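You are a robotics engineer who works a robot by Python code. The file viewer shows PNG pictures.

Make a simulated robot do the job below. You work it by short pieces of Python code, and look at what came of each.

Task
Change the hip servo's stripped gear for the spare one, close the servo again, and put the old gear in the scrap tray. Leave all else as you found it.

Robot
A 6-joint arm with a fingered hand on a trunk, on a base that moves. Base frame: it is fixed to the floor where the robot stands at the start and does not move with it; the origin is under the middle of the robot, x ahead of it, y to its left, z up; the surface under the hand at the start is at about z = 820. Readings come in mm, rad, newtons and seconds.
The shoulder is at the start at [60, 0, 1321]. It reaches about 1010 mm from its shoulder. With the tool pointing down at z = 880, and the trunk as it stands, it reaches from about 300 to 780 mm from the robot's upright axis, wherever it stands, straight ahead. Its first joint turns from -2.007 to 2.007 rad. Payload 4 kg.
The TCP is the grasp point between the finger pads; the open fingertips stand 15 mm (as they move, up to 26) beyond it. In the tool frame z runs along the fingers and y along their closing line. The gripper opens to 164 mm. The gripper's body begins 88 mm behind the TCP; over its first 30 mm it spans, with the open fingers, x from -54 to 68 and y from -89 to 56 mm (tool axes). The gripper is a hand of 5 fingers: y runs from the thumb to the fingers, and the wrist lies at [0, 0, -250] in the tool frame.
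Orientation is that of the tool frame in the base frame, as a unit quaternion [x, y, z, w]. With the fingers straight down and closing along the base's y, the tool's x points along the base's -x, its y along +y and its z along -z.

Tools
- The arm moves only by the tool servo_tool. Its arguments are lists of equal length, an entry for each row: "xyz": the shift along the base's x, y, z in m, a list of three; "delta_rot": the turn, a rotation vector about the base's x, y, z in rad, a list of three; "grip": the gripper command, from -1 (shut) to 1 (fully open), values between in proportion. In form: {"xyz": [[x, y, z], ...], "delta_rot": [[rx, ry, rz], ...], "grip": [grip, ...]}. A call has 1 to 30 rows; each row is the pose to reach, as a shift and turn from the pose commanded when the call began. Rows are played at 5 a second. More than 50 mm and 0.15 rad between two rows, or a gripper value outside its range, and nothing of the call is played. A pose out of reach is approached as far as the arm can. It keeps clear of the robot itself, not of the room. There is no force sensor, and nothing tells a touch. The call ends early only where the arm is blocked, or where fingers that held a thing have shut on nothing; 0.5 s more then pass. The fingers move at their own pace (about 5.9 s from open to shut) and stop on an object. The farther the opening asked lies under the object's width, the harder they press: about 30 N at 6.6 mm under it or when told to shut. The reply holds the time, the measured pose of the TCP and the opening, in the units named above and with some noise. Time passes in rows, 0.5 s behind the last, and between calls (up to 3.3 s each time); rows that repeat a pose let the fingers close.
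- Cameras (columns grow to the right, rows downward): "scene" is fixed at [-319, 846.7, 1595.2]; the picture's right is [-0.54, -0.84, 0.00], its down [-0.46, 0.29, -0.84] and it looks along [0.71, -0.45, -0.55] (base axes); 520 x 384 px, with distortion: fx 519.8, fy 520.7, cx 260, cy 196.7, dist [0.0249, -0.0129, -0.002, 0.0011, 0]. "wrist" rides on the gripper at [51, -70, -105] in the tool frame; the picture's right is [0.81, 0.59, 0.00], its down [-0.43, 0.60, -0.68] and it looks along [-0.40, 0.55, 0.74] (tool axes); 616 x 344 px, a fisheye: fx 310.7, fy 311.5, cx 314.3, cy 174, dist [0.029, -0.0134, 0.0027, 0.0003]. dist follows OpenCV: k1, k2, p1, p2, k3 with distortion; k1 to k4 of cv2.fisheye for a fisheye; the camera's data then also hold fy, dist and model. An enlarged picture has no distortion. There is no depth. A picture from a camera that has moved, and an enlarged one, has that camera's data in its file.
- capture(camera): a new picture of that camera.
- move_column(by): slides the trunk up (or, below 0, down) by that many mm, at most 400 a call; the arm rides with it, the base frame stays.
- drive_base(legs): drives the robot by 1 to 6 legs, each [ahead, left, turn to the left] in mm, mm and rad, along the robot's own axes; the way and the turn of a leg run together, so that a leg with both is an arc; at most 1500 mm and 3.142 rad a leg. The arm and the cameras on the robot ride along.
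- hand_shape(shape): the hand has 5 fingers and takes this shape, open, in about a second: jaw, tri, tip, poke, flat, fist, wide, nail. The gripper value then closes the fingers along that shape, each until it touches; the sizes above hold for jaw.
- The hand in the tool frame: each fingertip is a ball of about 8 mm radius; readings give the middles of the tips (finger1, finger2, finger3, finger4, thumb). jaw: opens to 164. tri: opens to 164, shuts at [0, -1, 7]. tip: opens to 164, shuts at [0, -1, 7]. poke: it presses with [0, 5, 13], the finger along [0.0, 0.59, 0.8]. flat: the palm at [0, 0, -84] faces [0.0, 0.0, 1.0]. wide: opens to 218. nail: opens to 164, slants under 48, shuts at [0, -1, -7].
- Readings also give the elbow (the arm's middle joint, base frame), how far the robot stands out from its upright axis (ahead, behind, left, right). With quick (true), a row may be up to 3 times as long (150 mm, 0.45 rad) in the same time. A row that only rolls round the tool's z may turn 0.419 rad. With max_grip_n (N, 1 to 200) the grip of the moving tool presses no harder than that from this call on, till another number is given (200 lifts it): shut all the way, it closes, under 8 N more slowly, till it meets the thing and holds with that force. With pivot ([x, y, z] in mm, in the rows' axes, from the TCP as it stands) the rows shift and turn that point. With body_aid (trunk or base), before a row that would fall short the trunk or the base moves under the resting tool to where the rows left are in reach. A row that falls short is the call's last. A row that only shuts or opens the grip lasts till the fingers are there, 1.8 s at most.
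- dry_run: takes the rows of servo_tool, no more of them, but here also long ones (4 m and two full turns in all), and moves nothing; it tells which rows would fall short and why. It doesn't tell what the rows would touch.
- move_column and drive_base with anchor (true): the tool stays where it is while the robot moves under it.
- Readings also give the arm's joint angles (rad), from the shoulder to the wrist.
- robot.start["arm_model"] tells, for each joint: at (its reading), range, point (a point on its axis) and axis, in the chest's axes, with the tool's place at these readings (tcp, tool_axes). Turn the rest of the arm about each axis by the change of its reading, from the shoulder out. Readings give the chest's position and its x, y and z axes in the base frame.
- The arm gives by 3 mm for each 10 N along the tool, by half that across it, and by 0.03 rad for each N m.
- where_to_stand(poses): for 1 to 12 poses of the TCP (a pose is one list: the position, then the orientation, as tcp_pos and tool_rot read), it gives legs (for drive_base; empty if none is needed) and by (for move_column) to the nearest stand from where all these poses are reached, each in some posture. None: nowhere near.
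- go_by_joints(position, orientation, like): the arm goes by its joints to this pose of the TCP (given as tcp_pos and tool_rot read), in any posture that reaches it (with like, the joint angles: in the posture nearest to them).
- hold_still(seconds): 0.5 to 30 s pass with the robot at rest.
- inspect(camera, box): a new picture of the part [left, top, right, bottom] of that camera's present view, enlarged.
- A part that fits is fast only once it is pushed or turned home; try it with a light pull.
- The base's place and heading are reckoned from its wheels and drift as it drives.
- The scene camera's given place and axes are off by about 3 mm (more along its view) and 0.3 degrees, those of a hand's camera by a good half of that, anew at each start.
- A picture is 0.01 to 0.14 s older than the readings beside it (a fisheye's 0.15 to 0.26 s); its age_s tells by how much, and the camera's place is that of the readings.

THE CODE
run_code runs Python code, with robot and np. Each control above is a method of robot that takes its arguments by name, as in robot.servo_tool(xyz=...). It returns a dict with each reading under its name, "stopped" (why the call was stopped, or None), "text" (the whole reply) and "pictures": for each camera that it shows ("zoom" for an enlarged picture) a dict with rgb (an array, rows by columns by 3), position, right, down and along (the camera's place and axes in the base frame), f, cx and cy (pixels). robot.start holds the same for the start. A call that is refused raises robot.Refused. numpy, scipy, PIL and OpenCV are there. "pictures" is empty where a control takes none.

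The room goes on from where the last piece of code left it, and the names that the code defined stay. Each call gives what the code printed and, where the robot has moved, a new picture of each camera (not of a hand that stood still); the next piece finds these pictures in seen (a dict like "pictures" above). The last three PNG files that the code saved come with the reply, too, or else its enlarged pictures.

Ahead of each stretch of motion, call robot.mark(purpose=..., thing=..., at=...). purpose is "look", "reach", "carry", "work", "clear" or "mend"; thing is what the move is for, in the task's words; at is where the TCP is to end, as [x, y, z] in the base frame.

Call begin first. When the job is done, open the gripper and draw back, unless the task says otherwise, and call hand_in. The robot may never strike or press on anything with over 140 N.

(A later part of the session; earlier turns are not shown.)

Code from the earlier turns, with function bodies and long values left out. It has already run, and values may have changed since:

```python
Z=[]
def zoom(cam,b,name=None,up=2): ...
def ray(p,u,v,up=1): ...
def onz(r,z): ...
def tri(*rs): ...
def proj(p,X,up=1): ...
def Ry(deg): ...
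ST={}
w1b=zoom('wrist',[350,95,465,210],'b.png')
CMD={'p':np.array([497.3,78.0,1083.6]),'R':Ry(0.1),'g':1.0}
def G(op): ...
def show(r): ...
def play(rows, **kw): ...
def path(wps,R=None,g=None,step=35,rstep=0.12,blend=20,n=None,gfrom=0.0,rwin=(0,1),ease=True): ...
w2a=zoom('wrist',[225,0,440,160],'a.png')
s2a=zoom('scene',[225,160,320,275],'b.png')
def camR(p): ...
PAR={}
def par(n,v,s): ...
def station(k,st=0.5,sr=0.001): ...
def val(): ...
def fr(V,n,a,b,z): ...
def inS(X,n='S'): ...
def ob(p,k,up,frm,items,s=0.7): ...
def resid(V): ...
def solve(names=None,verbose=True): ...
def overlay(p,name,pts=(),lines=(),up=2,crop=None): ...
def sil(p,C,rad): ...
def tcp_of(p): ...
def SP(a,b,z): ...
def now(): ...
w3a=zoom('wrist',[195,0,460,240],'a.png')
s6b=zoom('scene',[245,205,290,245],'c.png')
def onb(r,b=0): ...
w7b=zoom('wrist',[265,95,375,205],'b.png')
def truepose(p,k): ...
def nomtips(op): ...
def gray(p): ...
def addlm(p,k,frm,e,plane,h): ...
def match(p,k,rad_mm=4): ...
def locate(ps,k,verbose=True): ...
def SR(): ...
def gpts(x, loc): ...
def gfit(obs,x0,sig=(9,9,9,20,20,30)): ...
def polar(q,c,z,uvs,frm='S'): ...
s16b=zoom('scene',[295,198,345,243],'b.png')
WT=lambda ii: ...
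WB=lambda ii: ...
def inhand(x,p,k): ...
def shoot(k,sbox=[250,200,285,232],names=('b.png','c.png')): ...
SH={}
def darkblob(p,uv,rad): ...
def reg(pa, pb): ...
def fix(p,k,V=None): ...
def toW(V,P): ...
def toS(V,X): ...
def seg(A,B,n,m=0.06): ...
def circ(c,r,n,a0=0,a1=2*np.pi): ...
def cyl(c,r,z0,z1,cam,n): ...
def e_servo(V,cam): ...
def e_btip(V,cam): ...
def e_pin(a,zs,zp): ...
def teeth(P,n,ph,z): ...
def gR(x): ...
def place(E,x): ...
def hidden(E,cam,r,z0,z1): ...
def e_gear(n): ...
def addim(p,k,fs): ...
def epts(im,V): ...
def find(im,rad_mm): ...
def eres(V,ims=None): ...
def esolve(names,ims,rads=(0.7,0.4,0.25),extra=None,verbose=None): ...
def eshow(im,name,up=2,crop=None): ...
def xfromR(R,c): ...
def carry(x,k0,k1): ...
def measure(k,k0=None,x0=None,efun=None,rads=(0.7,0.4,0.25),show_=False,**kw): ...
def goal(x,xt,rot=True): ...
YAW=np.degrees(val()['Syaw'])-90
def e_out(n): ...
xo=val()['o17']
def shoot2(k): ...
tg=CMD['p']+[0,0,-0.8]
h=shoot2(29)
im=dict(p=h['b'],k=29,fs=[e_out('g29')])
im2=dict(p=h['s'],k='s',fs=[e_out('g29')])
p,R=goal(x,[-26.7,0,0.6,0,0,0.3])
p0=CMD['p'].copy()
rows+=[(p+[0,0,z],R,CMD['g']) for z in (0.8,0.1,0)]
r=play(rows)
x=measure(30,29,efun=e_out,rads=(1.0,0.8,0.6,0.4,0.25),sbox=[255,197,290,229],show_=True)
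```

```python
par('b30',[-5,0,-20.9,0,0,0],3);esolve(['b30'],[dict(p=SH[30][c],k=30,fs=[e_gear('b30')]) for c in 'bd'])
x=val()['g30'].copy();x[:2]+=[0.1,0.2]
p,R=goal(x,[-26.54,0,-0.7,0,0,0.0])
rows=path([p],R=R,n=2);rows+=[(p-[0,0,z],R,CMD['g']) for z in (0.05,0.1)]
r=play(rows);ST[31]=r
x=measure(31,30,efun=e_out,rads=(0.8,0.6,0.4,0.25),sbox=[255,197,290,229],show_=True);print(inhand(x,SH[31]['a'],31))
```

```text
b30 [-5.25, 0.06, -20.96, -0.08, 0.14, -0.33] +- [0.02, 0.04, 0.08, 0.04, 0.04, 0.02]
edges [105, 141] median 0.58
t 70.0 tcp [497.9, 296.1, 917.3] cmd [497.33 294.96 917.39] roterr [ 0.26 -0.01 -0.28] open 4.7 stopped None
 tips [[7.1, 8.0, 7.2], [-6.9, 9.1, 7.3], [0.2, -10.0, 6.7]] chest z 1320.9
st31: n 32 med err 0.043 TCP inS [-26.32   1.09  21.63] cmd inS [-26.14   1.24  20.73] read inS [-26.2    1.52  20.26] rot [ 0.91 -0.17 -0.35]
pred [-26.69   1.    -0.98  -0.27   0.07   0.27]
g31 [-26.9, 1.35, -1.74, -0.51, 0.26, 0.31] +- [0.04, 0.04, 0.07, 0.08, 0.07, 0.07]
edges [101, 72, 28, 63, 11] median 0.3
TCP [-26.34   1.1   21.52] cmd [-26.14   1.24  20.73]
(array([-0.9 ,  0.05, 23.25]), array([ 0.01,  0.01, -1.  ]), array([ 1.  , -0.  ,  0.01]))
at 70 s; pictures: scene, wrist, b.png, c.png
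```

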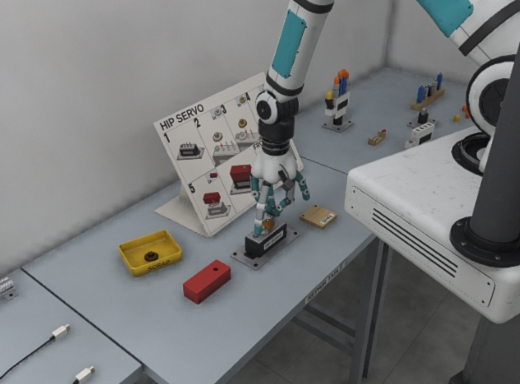

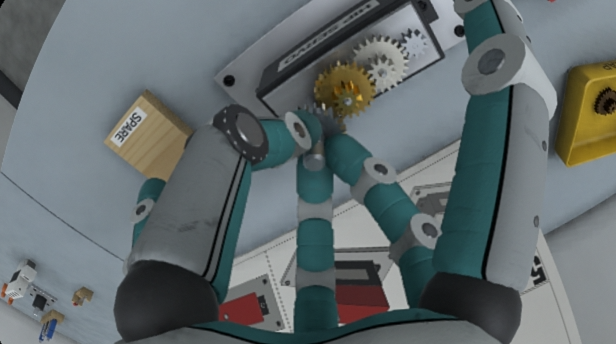

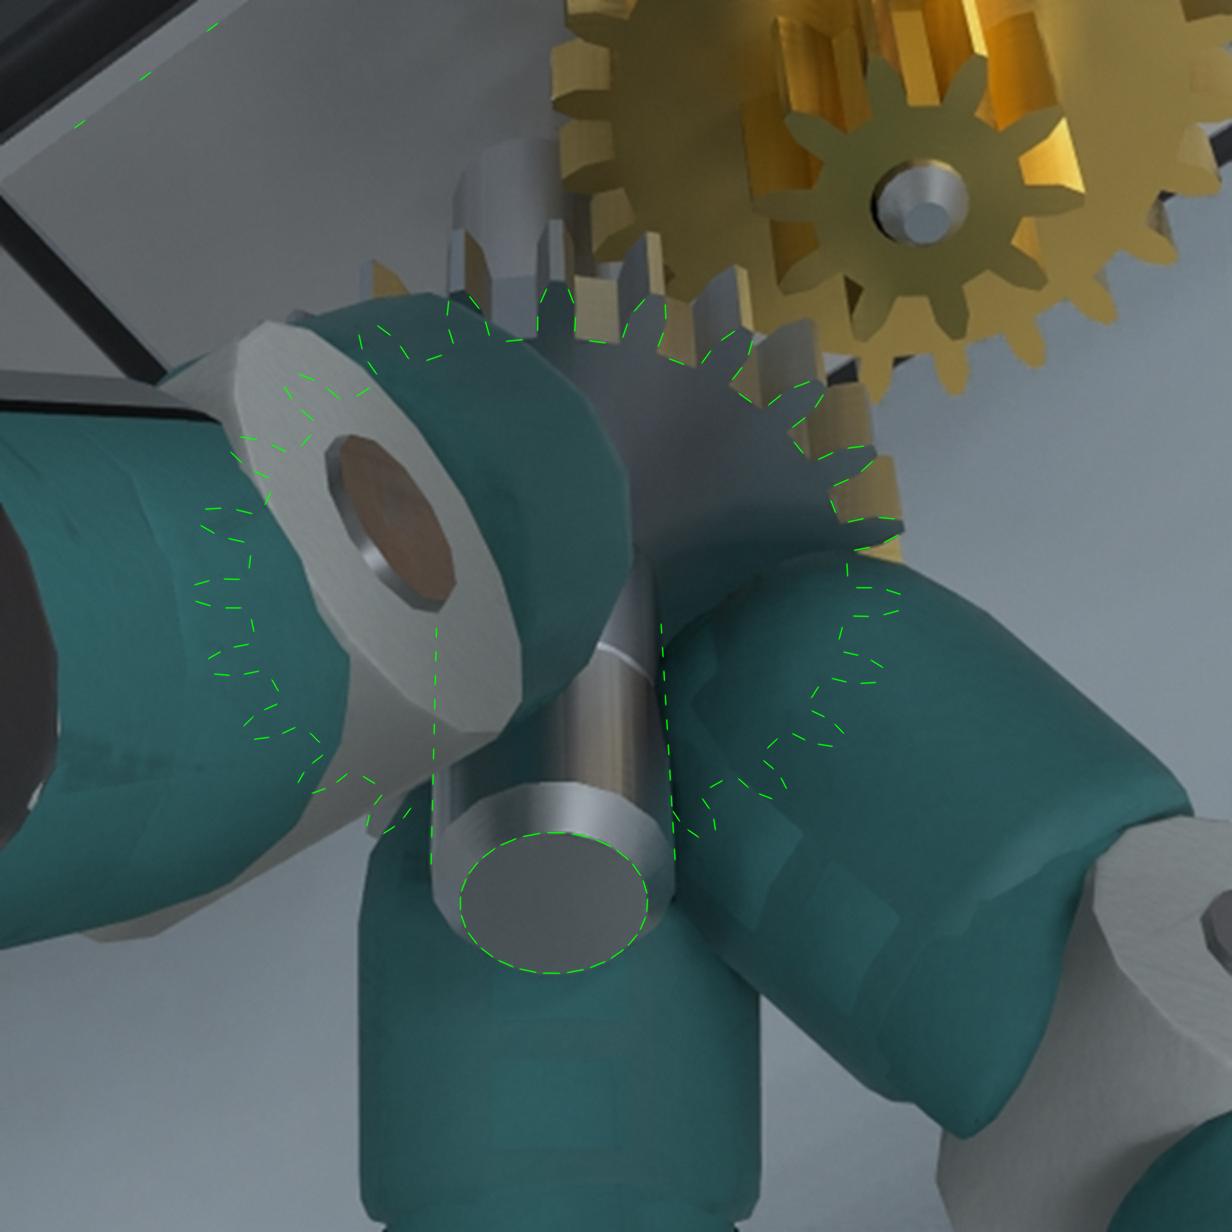

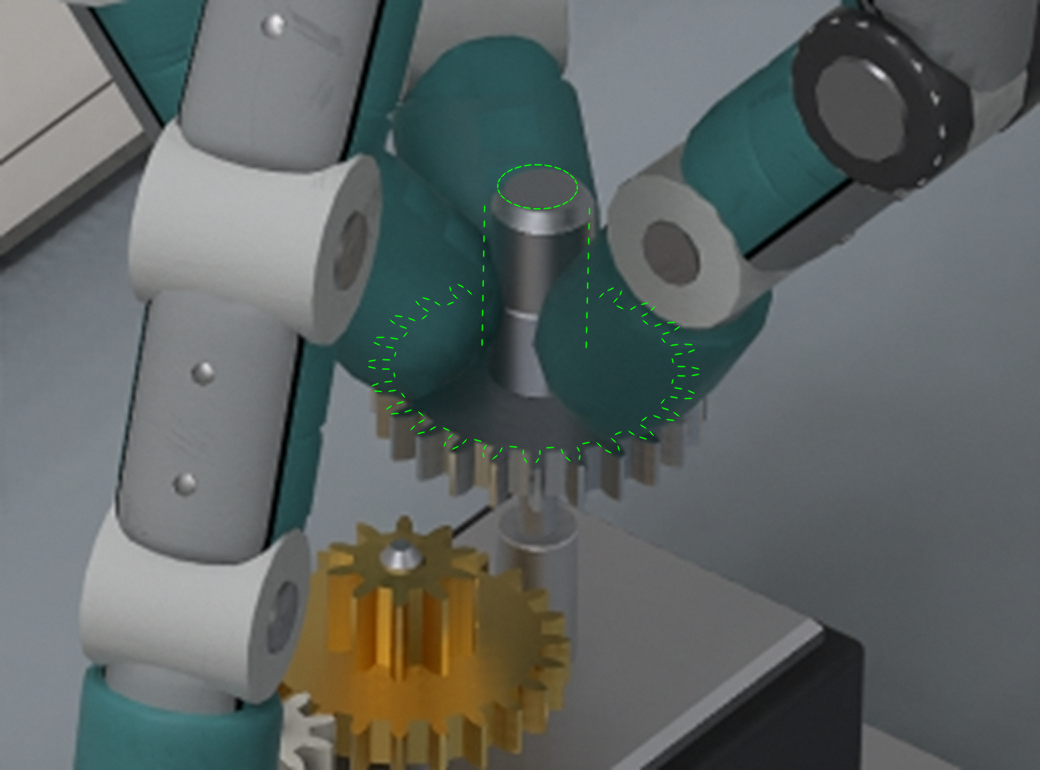

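```python
r=robot.hold_still(seconds=0.8)
x=measure(32,30,efun=e_out,rads=(0.8,0.6,0.4,0.25),sbox=[255,197,290,229],show_=True);print(inhand(x,SH[32]['a'],32))
```

```text
st32: n 31 med err 0.038 TCP inS [-26.63   0.68  20.77] cmd inS [-26.14   1.24  20.73] read inS [-26.11   1.61  20.31] rot [ 0.88 -0.21 -0.33]
pred [-27.02   0.6   -1.84  -0.23   0.05   0.26]
g32 [-27.08, 0.69, -1.89, -0.25, 0.06, 0.29] +- [0.03, 0.04, 0.04, 0.07, 0.07, 0.07]
edges [101, 75, 28, 63, 53] median 0.35
TCP [-26.66   0.7   20.84] cmd [-26.14   1.24  20.73]
(array([-0.74, -0.19, 22.72]), array([ 0.01,  0.01, -1.  ]), array([1.  , 0.  , 0.01]))
at 71 s; pictures: scene, wrist, b.png, c.png
```

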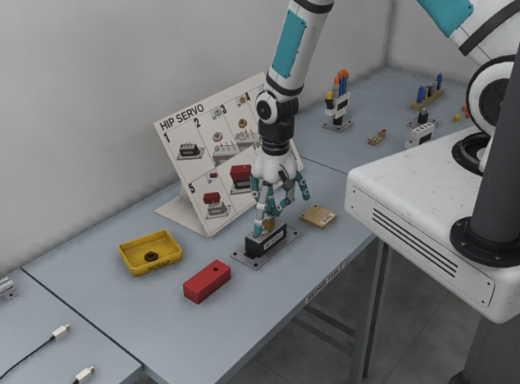

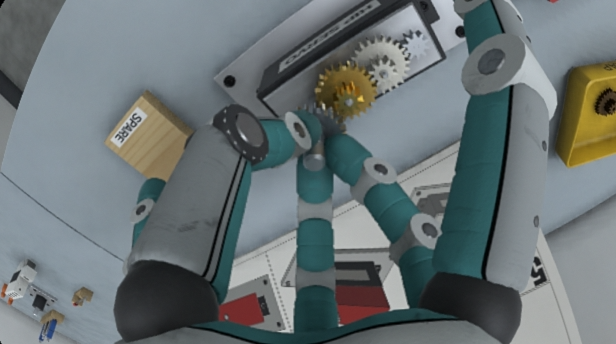

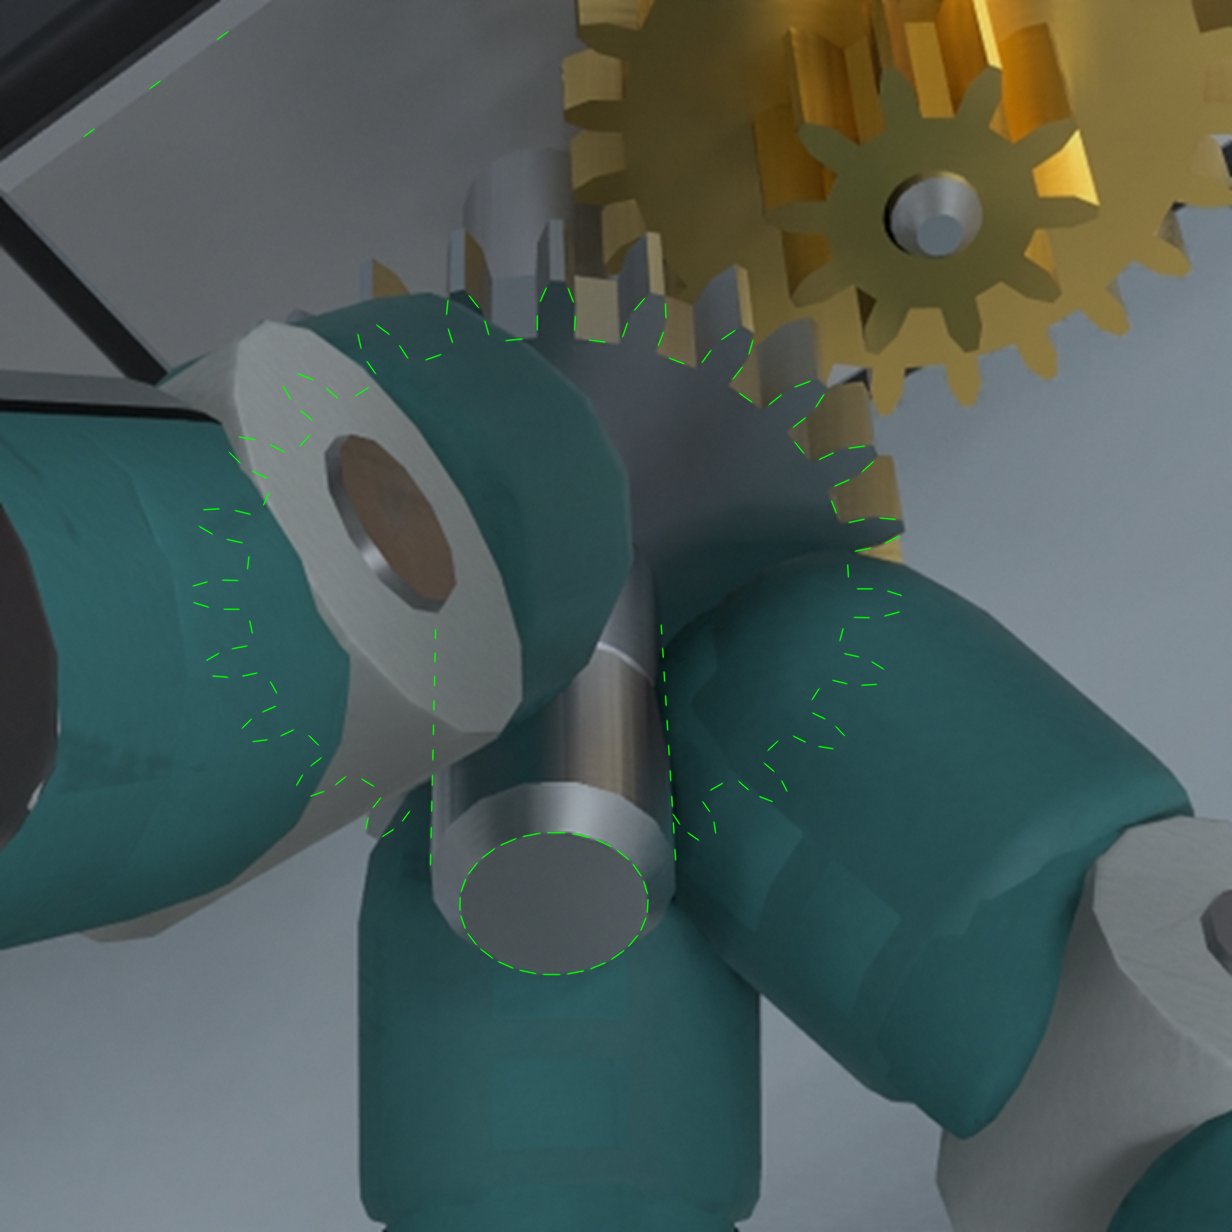

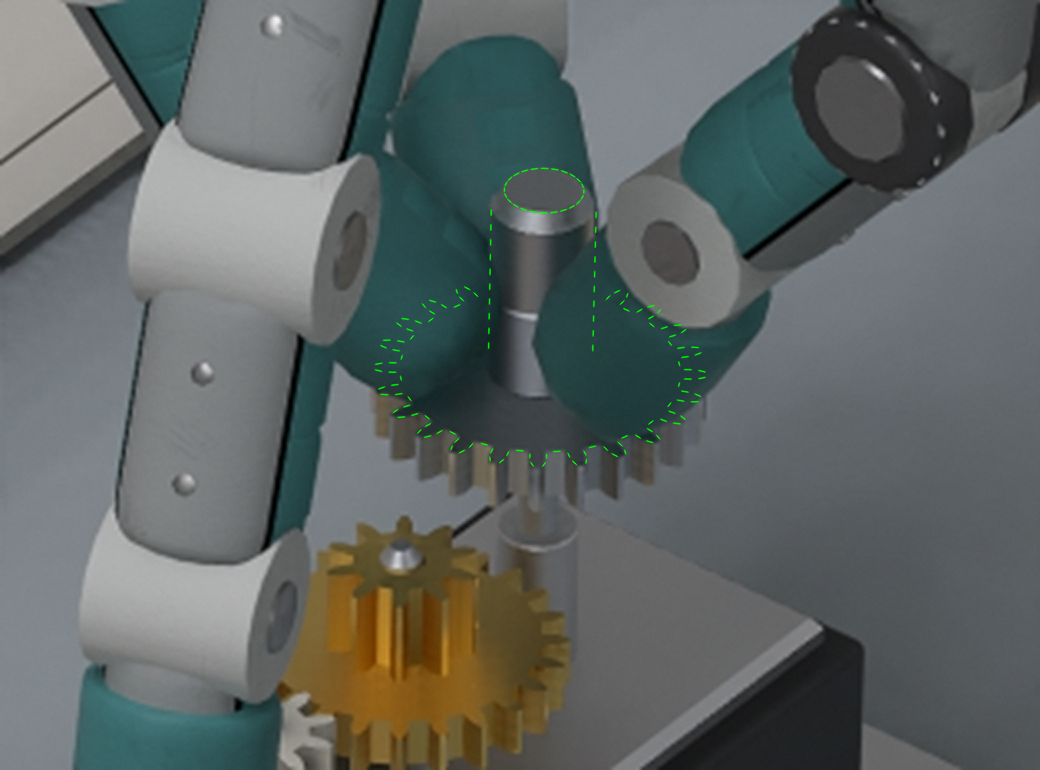

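```python
p0=CMD['p']+SR()@[0.54,-0.69,0]
robot.mark(purpose='work',thing='output gear',at=(p0-[0,0,13]).tolist())
r=play([(p0-[0,0,z],CMD['R'],CMD['g']) for z in (0,0.5,1.3,2.2,3.3,4.5,5.6,6.4,6.6)]);ST[33]=r
x=measure(33,32,efun=e_out,rads=(0.8,0.6,0.4,0.25),sbox=[255,200,290,232]);print(inhand(x,SH[33]['a'],33))
```

```text
t 72.7 tcp [498.5, 297.7, 912.7] cmd [496.5  295.25 910.79] roterr [ 0.26 -0.01 -0.28] open 5.4 stopped None
 tips [[6.1, 8.0, 6.9], [-6.9, 9.1, 7.3], [0.7, -9.8, 5.5]] chest z 1320.9
st33: n 33 med err 0.03 TCP inS [-25.68   0.43  15.54] cmd inS [-25.6    0.55  14.13] read inS [-25.67   2.29  14.43] rot [ 0.91 -0.23 -0.34]
pred [-26.12   0.43  -7.19  -0.24   0.02   0.34]
g33 [-27.0, 0.41, -8.07, 0.79, 2.53, 0.46] +- [0.04, 0.04, 0.04, 0.07, 0.08, 0.07]
edges [101, 73, 29, 68, 53] median 0.48
TCP [-25.71   0.49  15.39] cmd [-25.6    0.55  14.13]
(array([-1.63, -0.28, 23.44]), array([ 0.03,  0.05, -1.  ]), array([1.  , 0.  , 0.03]))
at 73 s; pictures: scene, wrist, b.png, c.png
```

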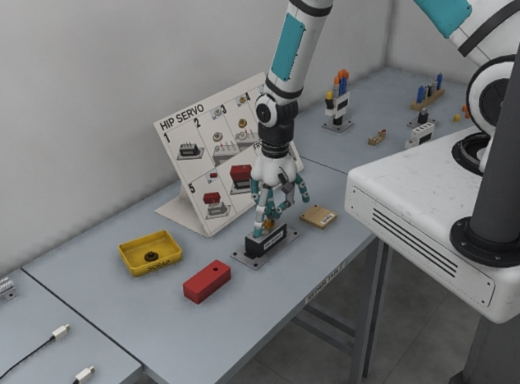

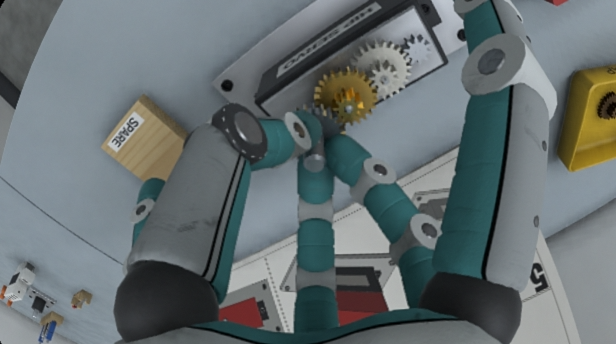

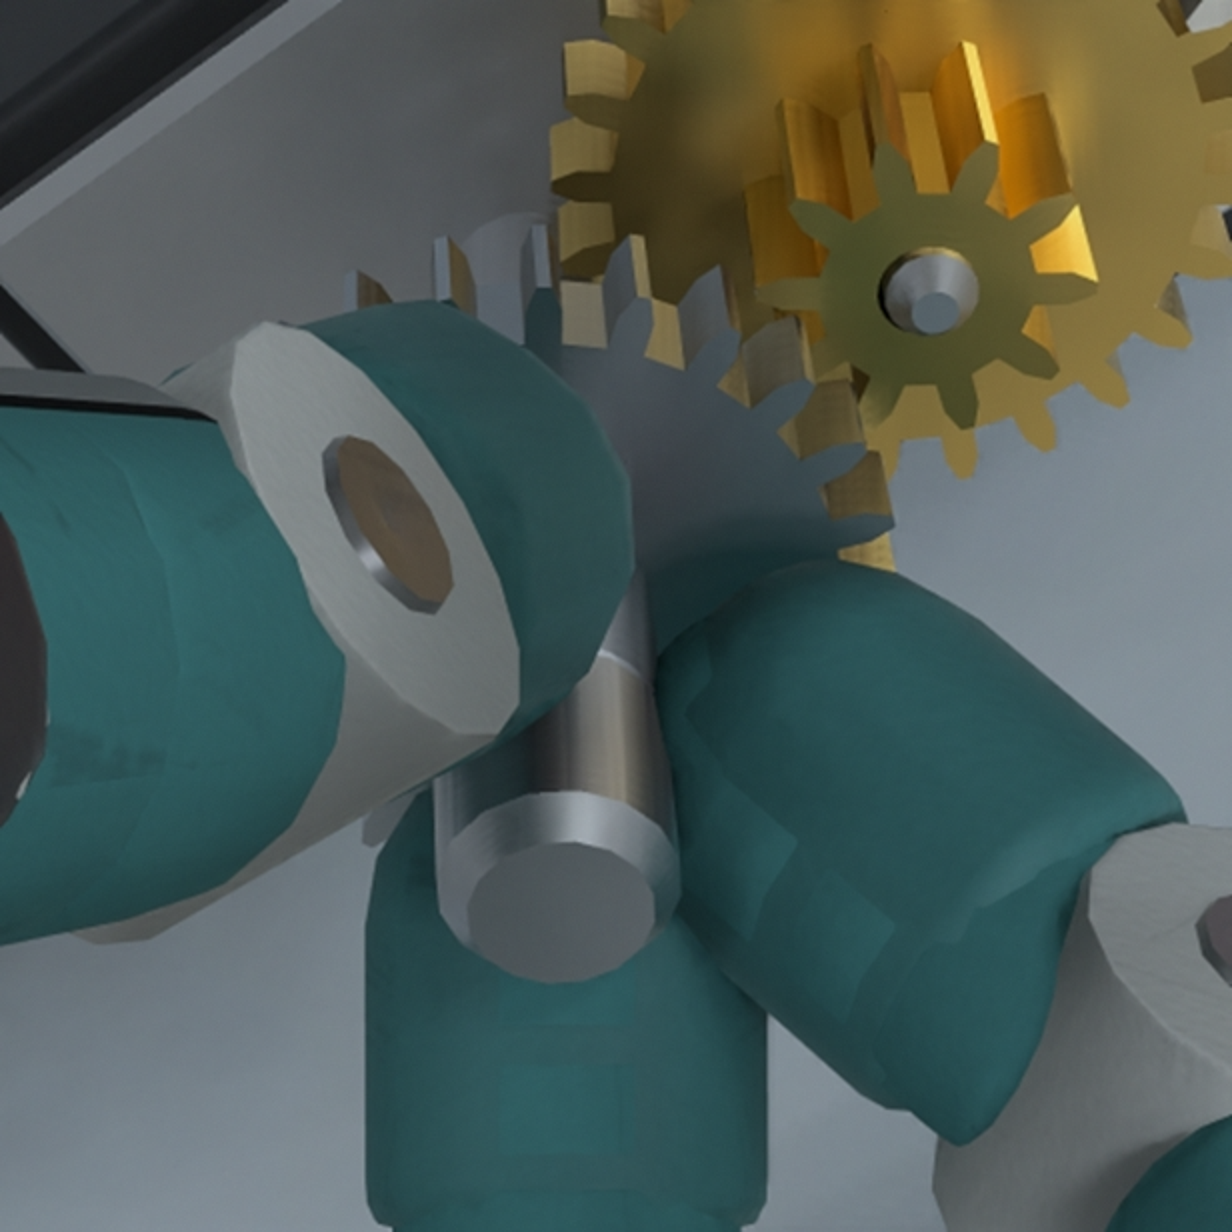

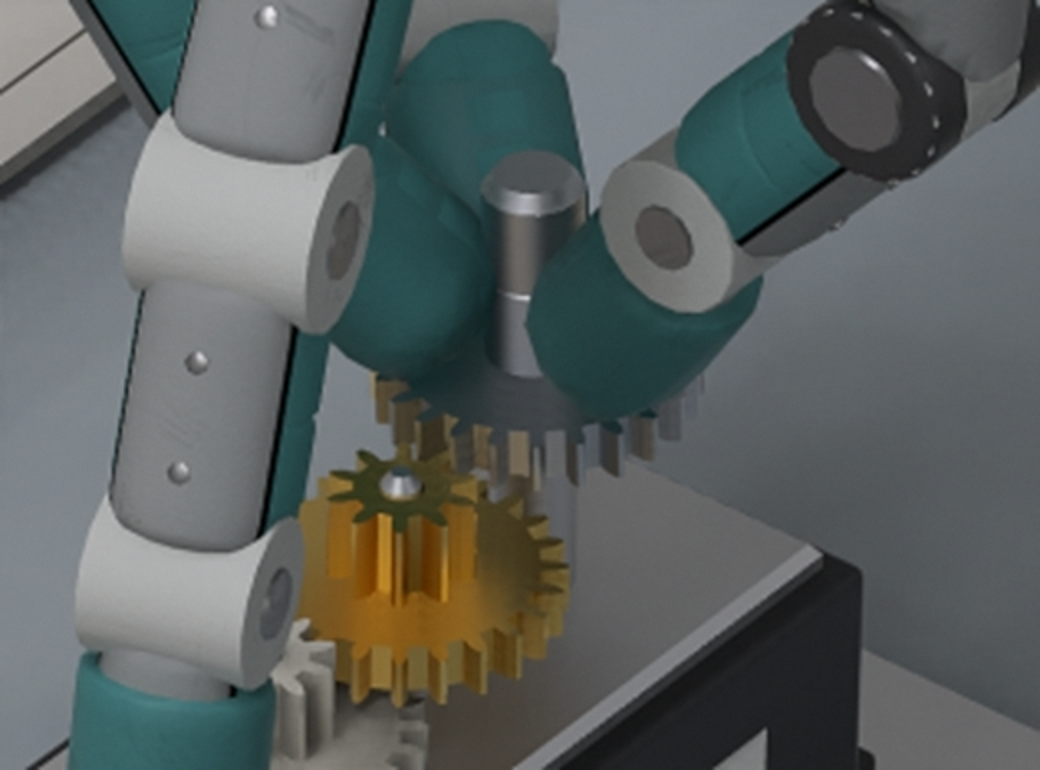

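```python
p0=CMD['p']+SR()@[-0.38,-0.52,0]
r=play([(p0-[0,0,z],CMD['R'],CMD['g']) for z in (0.3,1.3,2.6,4,5.3,6.2,6.7,6.8)]);ST[34]=r
x=measure(34,32,efun=e_out,rads=(0.8,0.6,0.4,0.25),sbox=[255,203,290,235]);print(inhand(x,SH[34]['a'],34))
```

```text
t 74.8 tcp [497.9, 295.1, 904.6] cmd [496.13 294.73 903.99] roterr [ 0.26 -0.01 -0.28] open 5.8 stopped None
 tips [[5.8, 7.7, 7.1], [-6.9, 9.1, 7.3], [0.7, -9.8, 5.5]] chest z 1320.9
st34: n 32 med err 0.027 TCP inS [-26.25  -0.01   8.47] cmd inS [-25.98   0.03   7.33] read inS [-25.73   1.77   8.3 ] rot [ 0.91 -0.26 -0.34]
pred [-26.68   0.01 -14.25  -0.24  -0.     0.34]
g34 [-26.67, -0.14, -13.9, -0.55, 0.42, -1.21] +- [0.03, 0.04, 0.04, 0.08, 0.07, 0.08]
edges [103, 74, 28, 65, 48] median 0.31
TCP [-26.27   0.03   8.47] cmd [-25.98   0.03   7.33]
(array([-0.72, -0.37, 22.36]), array([ 0.  ,  0.02, -1.  ]), array([ 1.  , -0.03,  0.  ]))
at 75 s; pictures: scene, wrist, b.png, c.png
```

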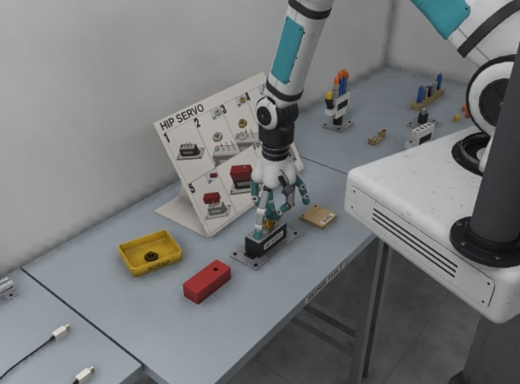

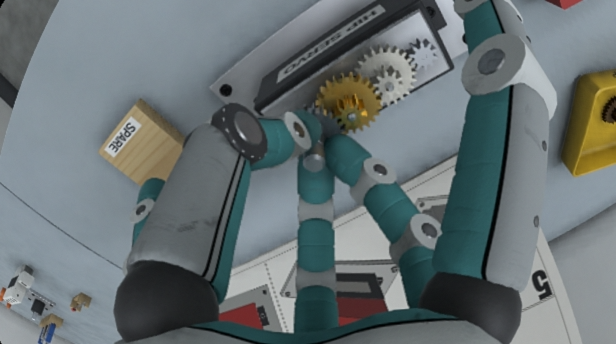

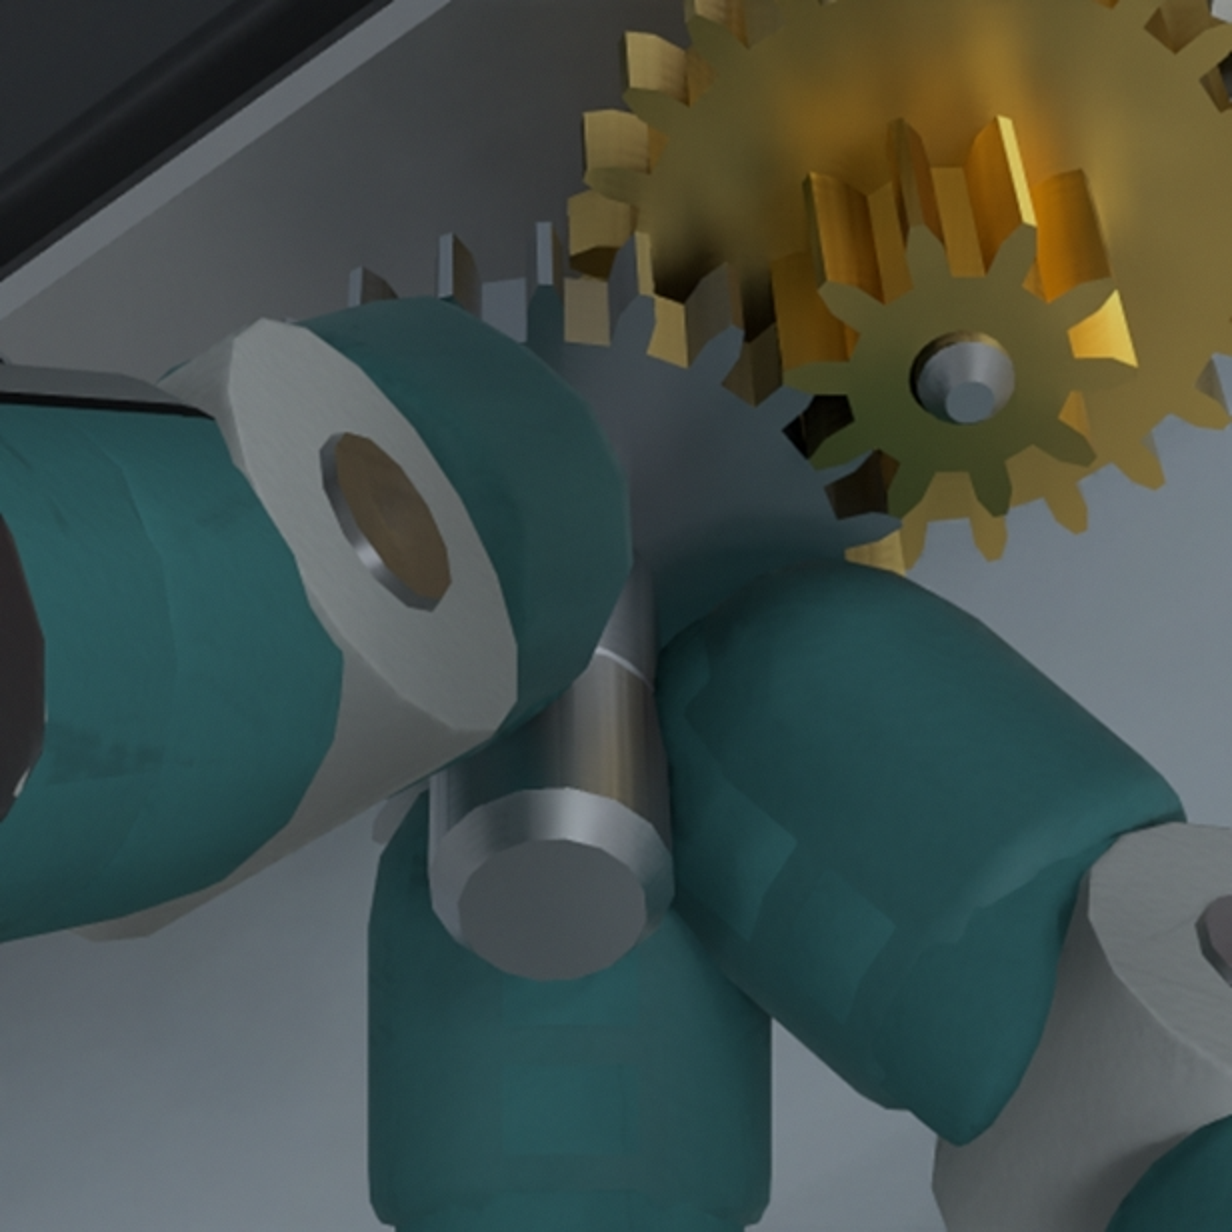

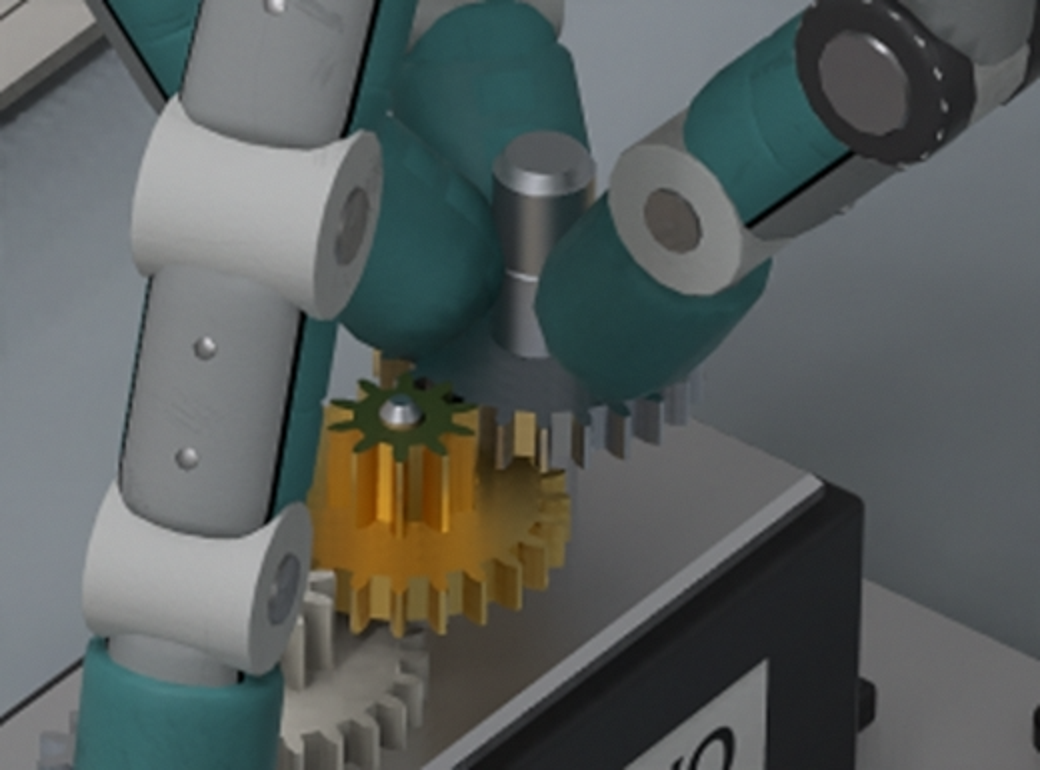

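```python
par('GC',[52.0,22.05,2.0,31.9,5.4,-26.5],0.4)
def e_cov(n):
    def f(V,cam):
        x=V[n];c=gR(x).T@(cam-x[:3]);L,W,ch,H,rh,ah=V['GC']
        P=[[L-ch,-W],[L,-W+ch],[L,W-ch],[L-ch,W],[-L+ch,W],[-L,W-ch],[-L,-W+ch],[-L+ch,-W]]
        E=[seg(P[i]+[H],P[(i+1)%8]+[H],m,0.3 if m==2 else 0.03) for i,m in enumerate((2,16,2,30,2,16,2,30))]
        E+=[seg(P[7]+[0],P[0]+[0],30,0.03),seg(P[0]+[0],P[1]+[0],2,0.3),seg(P[0]+[0],P[0]+[H],8),circ([ah,0,H],rh,24)]
        n1=sum(map(len,E));E+=[seg(P[1]+[0],P[2]+[0],12),seg(P[2]+[0],P[2]+[H],8),seg(P[6]+[0],P[6]+[H],8)];E=np.vstack(E)
        f.hid=np.arange(len(E))>=(n1 if np.linalg.norm(c)<500 else 9999);return place(E,x)
    return f
par('c3',[0,0,-31.9,0,0,0],2);esolve(['c3','GC'],[dict(p=p,k=k,fs=[e_cov('c3')]) for p,k in((w3a,3),(w2a,2),(w1b,1),(Z[1],'s'),(s2a,'s'))])
sC=zoom('scene',[178,252,238,310]);par('cT',[190.3,9.5,-78.1,0,0,0],np.array([3,3,.2,.05,.05,2]));esolve(['cT'],[dict(p=sC,k='s',fs=[e_cov('cT')])],rads=(2,1,.5))
xc=val()['cT']
p0=CMD['p']-[0,0,0.8]
r=play([(p0,CMD['R'],CMD['g'])])
robot.mark(purpose='clear',thing='output gear',at=(p0+[0,0,32]).tolist())
r=play([(p0,CMD['R'],G(26))]+[(p0+[0,0,z],CMD['R'],G(o)) for z,o in ((5,32),(16,40),(32,48))])
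tg=SP(xc[0],xc[1]+3.2,xc[2]+24.0)
robot.mark(purpose='reach',thing='hip servo cover',at=tg.tolist())
rows=path([SP(-10,2,50),SP(xc[0],xc[1]+3.2,36),tg+[0,0,4]],R=Ry(YAW-xc[5]),g=G(66),step=28,blend=25,rwin=(0,0.6))
rows+=[(tg+[0,0,z],rows[-1][1],G(66)) for z in (1,0)]
r=play(rows);ST[35]=r;now()
w35=zoom('wrist',[195,0,460,240],'a.png');s35=zoom('scene',[245,205,290,245],'c.png');w35b=zoom('wrist',[55,255,125,340],'b.png')
station(35);par('g35',xc,3);esolve(['g35'],[dict(p=w35,k=35,fs=[e_cov('g35')])],rads=(2,1,.5,.3));print(inhand(val()['g35'],w35,35))
par('o35',val()['o7'],np.array([.15,.15,2,1,1,3]));par('b35',val()['g7'],np.array([.15,.15,2,1,1,3]));esolve(['o35','b35'],[dict(p=s35,k='s',fs=[e_out('o35'),e_gear('b35')])])
```

```text
c3 [-0.05, 0.1, -32.16, 0.03, -0.03, 0.03] +- [0.01, 0.01, 0.03, 0.01, 0.02, 0.01]
GC [52.08, 22.04, 2.01, 32.16, 4.94, -26.56] +- [0.01, 0.01, 0.01, 0.03, 0.02, 0.03]
edges [137, 140, 131, 167, 142] median 0.57
cT [188.17, 9.95, -79.4, -0.08, 0.06, -0.07] +- [0.12, 0.12, 0.15, 0.02, 0.03, 0.03]
edges [187] median 0.9
t 75.1 tcp [498.2, 295.2, 904.6] cmd [496.13 294.73 903.19] roterr [ 0.26 -0.01 -0.28] open 6.2 stopped None
 tips [[7.0, 7.3, 6.9], [-6.9, 9.1, 7.3], [0.7, -9.8, 5.5]] chest z 1320.9
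t 77.4 tcp [498.0, 294.4, 937.3] cmd [496.13 294.73 935.19] roterr [ 0.26 -0.01 -0.28] open 47.7 stopped None
 tips [[17.2, 26.4, 5.4], [-17.9, 26.2, 6.1], [0.0, -30.8, 7.3]] chest z 1320.8
t 81.1 tcp [440.9, 502.0, 842.6] cmd [439.79 501.75 841.26] roterr [ 0.19 -0.13 -0.09] open 66.3 stopped None
 tips [[23.7, 32.4, 6.0], [-23.6, 33.1, 6.1], [-0.3, -41.1, 7.3]] chest z 1319.9
T [439.79 502.59 840.63] inS [188.97  13.42 -56.02] cmd-T [ 0.   -0.84  0.62] rot vs level [ 0.18 -0.29 -0.01]
g35 [190.69, 10.21, -79.4, -0.04, -0.21, -0.08] +- [0.02, 0.02, 0.03, 0.03, 0.02, 0.02]
edges [130] median 0.26
(array([ 1.69, -3.34, 23.36]), array([ 0.,  0., -1.]), array([ 1., -0.,  0.]))
o35 [-26.28, 0.03, -14.35, -0.14, 0.2, -1.84] +- [0.12, 0.09, 0.11, 0.07, 0.07, 0.08]
b35 [-5.12, -0.17, -20.83, -0.21, 0.24, 0.02] +- [0.12, 0.09, 0.11, 0.11, 0.1, 0.12]
edges [191] median 0.3
at 81 s; pictures: scene, wrist, a.png, c.png, b.png
```

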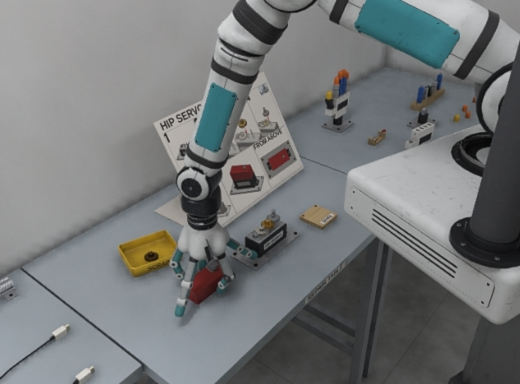

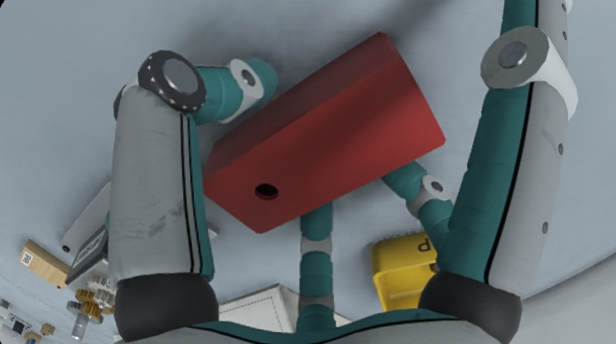

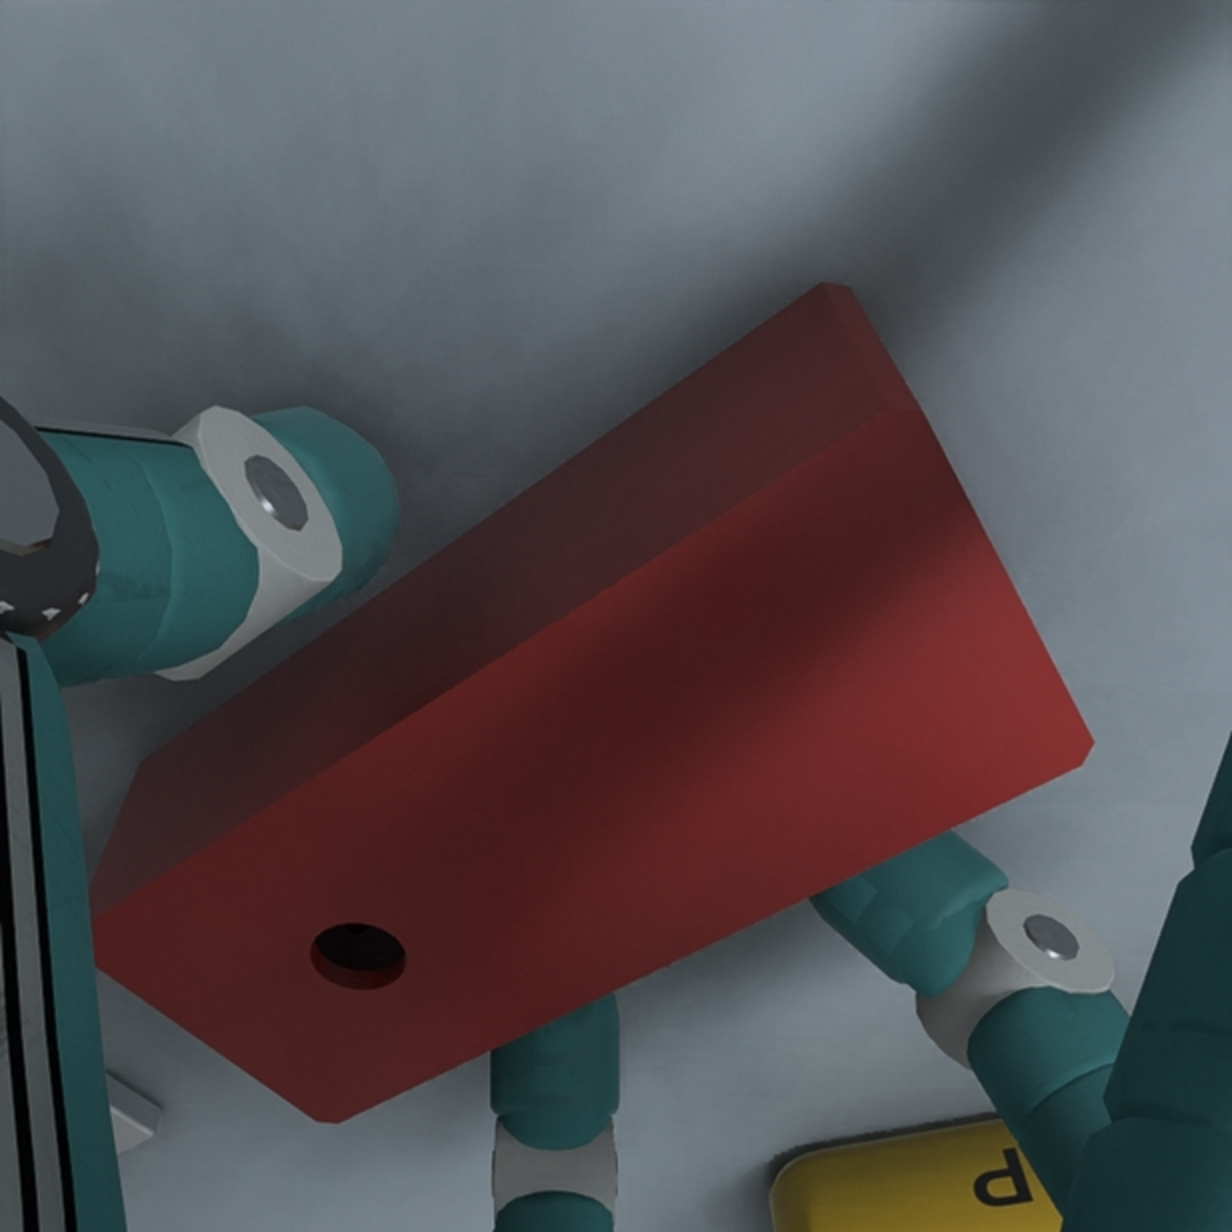

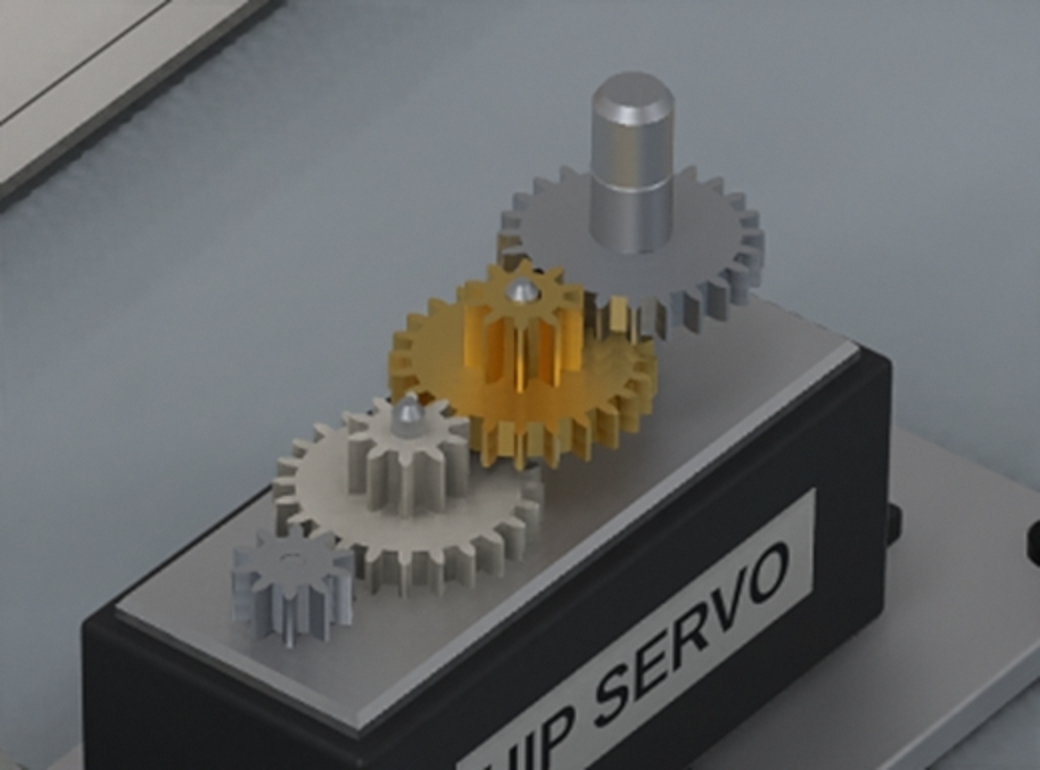

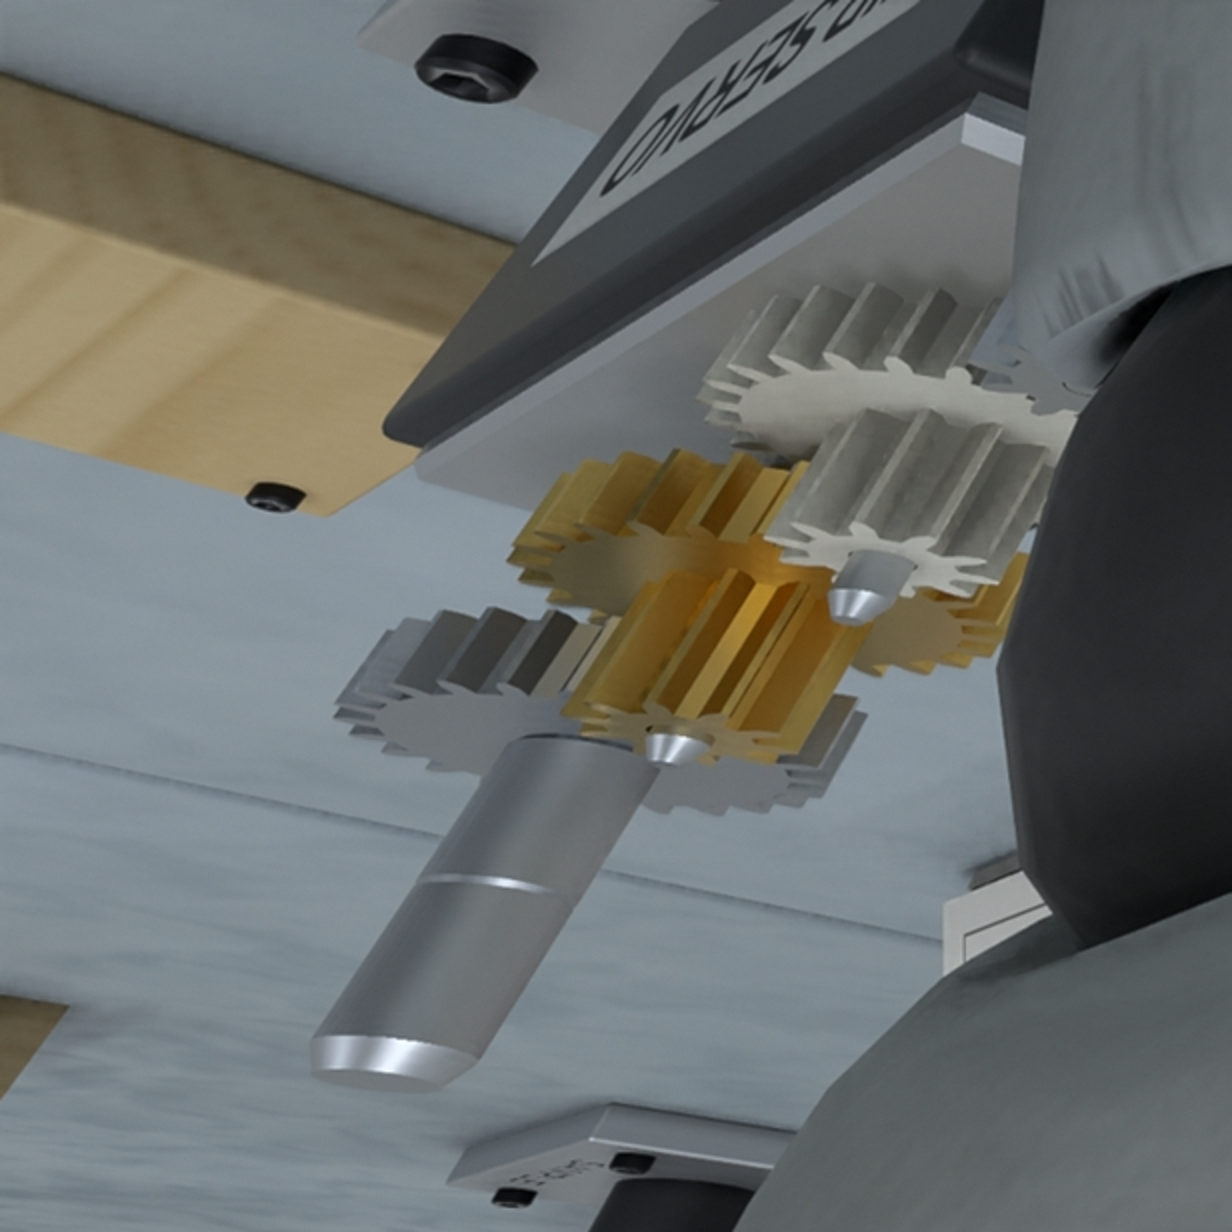

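```python
tg=CMD['p']+SR()@[1.4,0,0.6]
r=play([(tg,CMD['R'],G(50)),(tg,CMD['R'],G(40)),(tg,CMD['R'],G(40))],max_grip_n=25);ST[36]=r
w36=zoom('wrist',[195,0,460,240]);SH[36]=dict(a=w36);SH[35]=dict(a=w35)
station(36);par('g36',val()['g35'],3);esolve(['g36'],[dict(p=w36,k=36,fs=[e_cov('g36')])],rads=(2.5,1.5,.7,.3));H=inhand(val()['g36'],w36,36);print(H)
assert 46<r['opening']<53 and np.abs(H[0]-[0,-3.2,24]).max()<2.5
hov=SP(-H[0][0]+0.1,-H[0][1],H[0][2]-5)
robot.mark(purpose='carry',thing='hip servo cover',at=hov.tolist())
p0=CMD['p'].copy()
rows=[(p0+[0,0,3],CMD['R'],CMD['g'])]+path([SP(187,13,52),hov+[0,0,42],hov+[0,0,4]],R=Ry(YAW),step=26,blend=18,rwin=(0.15,0.8))
rows+=[(hov+[0,0,z],rows[-1][1],CMD['g']) for z in (1.2,0.3,0.1,0)]
r=play(rows);ST[37]=r
def shootc(k,sbox=[232,195,302,265]):
    a=zoom('wrist',[195,0,460,240],'b.png');c=zoom('wrist',[80,90,150,200]);d=zoom('wrist',[340,0,460,120]);e=zoom('wrist',[205,130,315,240]);b=zoom('wrist',[230,0,350,110]);s=zoom('scene',sbox,'c.png')
    locate([a,b,c,d],k);SH[k]=dict(a=a,b=b,c=c,d=d,e=e,s=s);return SH[k]
def e_label(V,cam): return e_servo(V,cam)[:60]
def measc(k,k0,show_=False,rads=(1.0,.6,.3)):
    h=shootc(k);n=f'g{k}';par(n,carry(val()[f'g{k0}'],k0,k),3);print('pred',PAR[n][0])
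    ims=[dict(p=h[c],k=k,fs=[e_cov(n)]) for c in 'ade'];esolve([n],ims,rads=rads);x=val()[n]
    print('hole (wrist)',(gR(x)@[-26.55,0,30]+x[:3]),'in hand',inhand(x,h['a'],k)[0])
    par('tmp',x,np.array([3,3,.01,.3,.3,.3]));im=dict(p=h['s'],k='s',fs=[e_cov('tmp')]);esolve(['tmp'],[im],rads=(1.2,.7));y=val()['tmp'];print('hole (scene)',(gR(y)@[-26.55,0,30]+y[:3]))
    if show_: eshow(ims[0],'b.png');eshow(im,'c.png')
    return x
x=measc(37,36,True)
```

```text
t 82.8 tcp [441.9, 505.6, 842.6] cmd [439.34 503.07 841.86] roterr [ 0.19 -0.13 -0.09] open 47.1 stopped None
 tips [[16.2, 25.1, 5.6], [-15.3, 24.3, 5.7], [0.0, -29.2, 6.3]] chest z 1319.9
g36 [189.62, 11.1, -75.8, -0.45, 0.02, 0.2] +- [0.05, 0.03, 0.04, 0.08, 0.04, 0.04]
edges [82] median 0.59
(array([ 0.36, -2.96, 23.21]), array([-0.01,  0.  , -1.  ]), array([ 1.  ,  0.  , -0.01]))
t 87.3 tcp [491.7, 322.4, 916.3] cmd [490.65 320.02 914.87] roterr [ 0.09 -0.07 -0.02] open 46.9 stopped None
 tips [[16.9, 22.0, 6.3], [-16.9, 23.5, 5.6], [0.5, -29.6, 5.7]] chest z 1320.6
st37: n 21 med err 0.035 TCP inS [-0.87  3.02 20.04] cmd inS [-0.26  2.96 18.21] read inS [-0.02  4.48 18.57] rot [ 0.12 -0.13 -0.04]
pred [-0.48  0.12 -3.17 -0.45  0.06  0.16]
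g37 [-0.98, -1.12, -3.0, 0.24, 1.32, 0.67] +- [0.02, 0.03, 0.02, 0.03, 0.07, 0.02]
edges [93, 25, 36] median 0.77
hole (wrist) [-27.4   -0.74  27.11] in hand [-0.13 -4.2  23.03]
tmp [1.18, -2.69, -3.0, -0.03, 1.06, 0.44] +- [0.05, 0.04, 0.01, 0.05, 0.1, 0.06]
edges [77] median 0.95
hole (scene) [-25.38  -2.35  26.99]
at 87 s; pictures: scene, wrist, b.png, c.png
```

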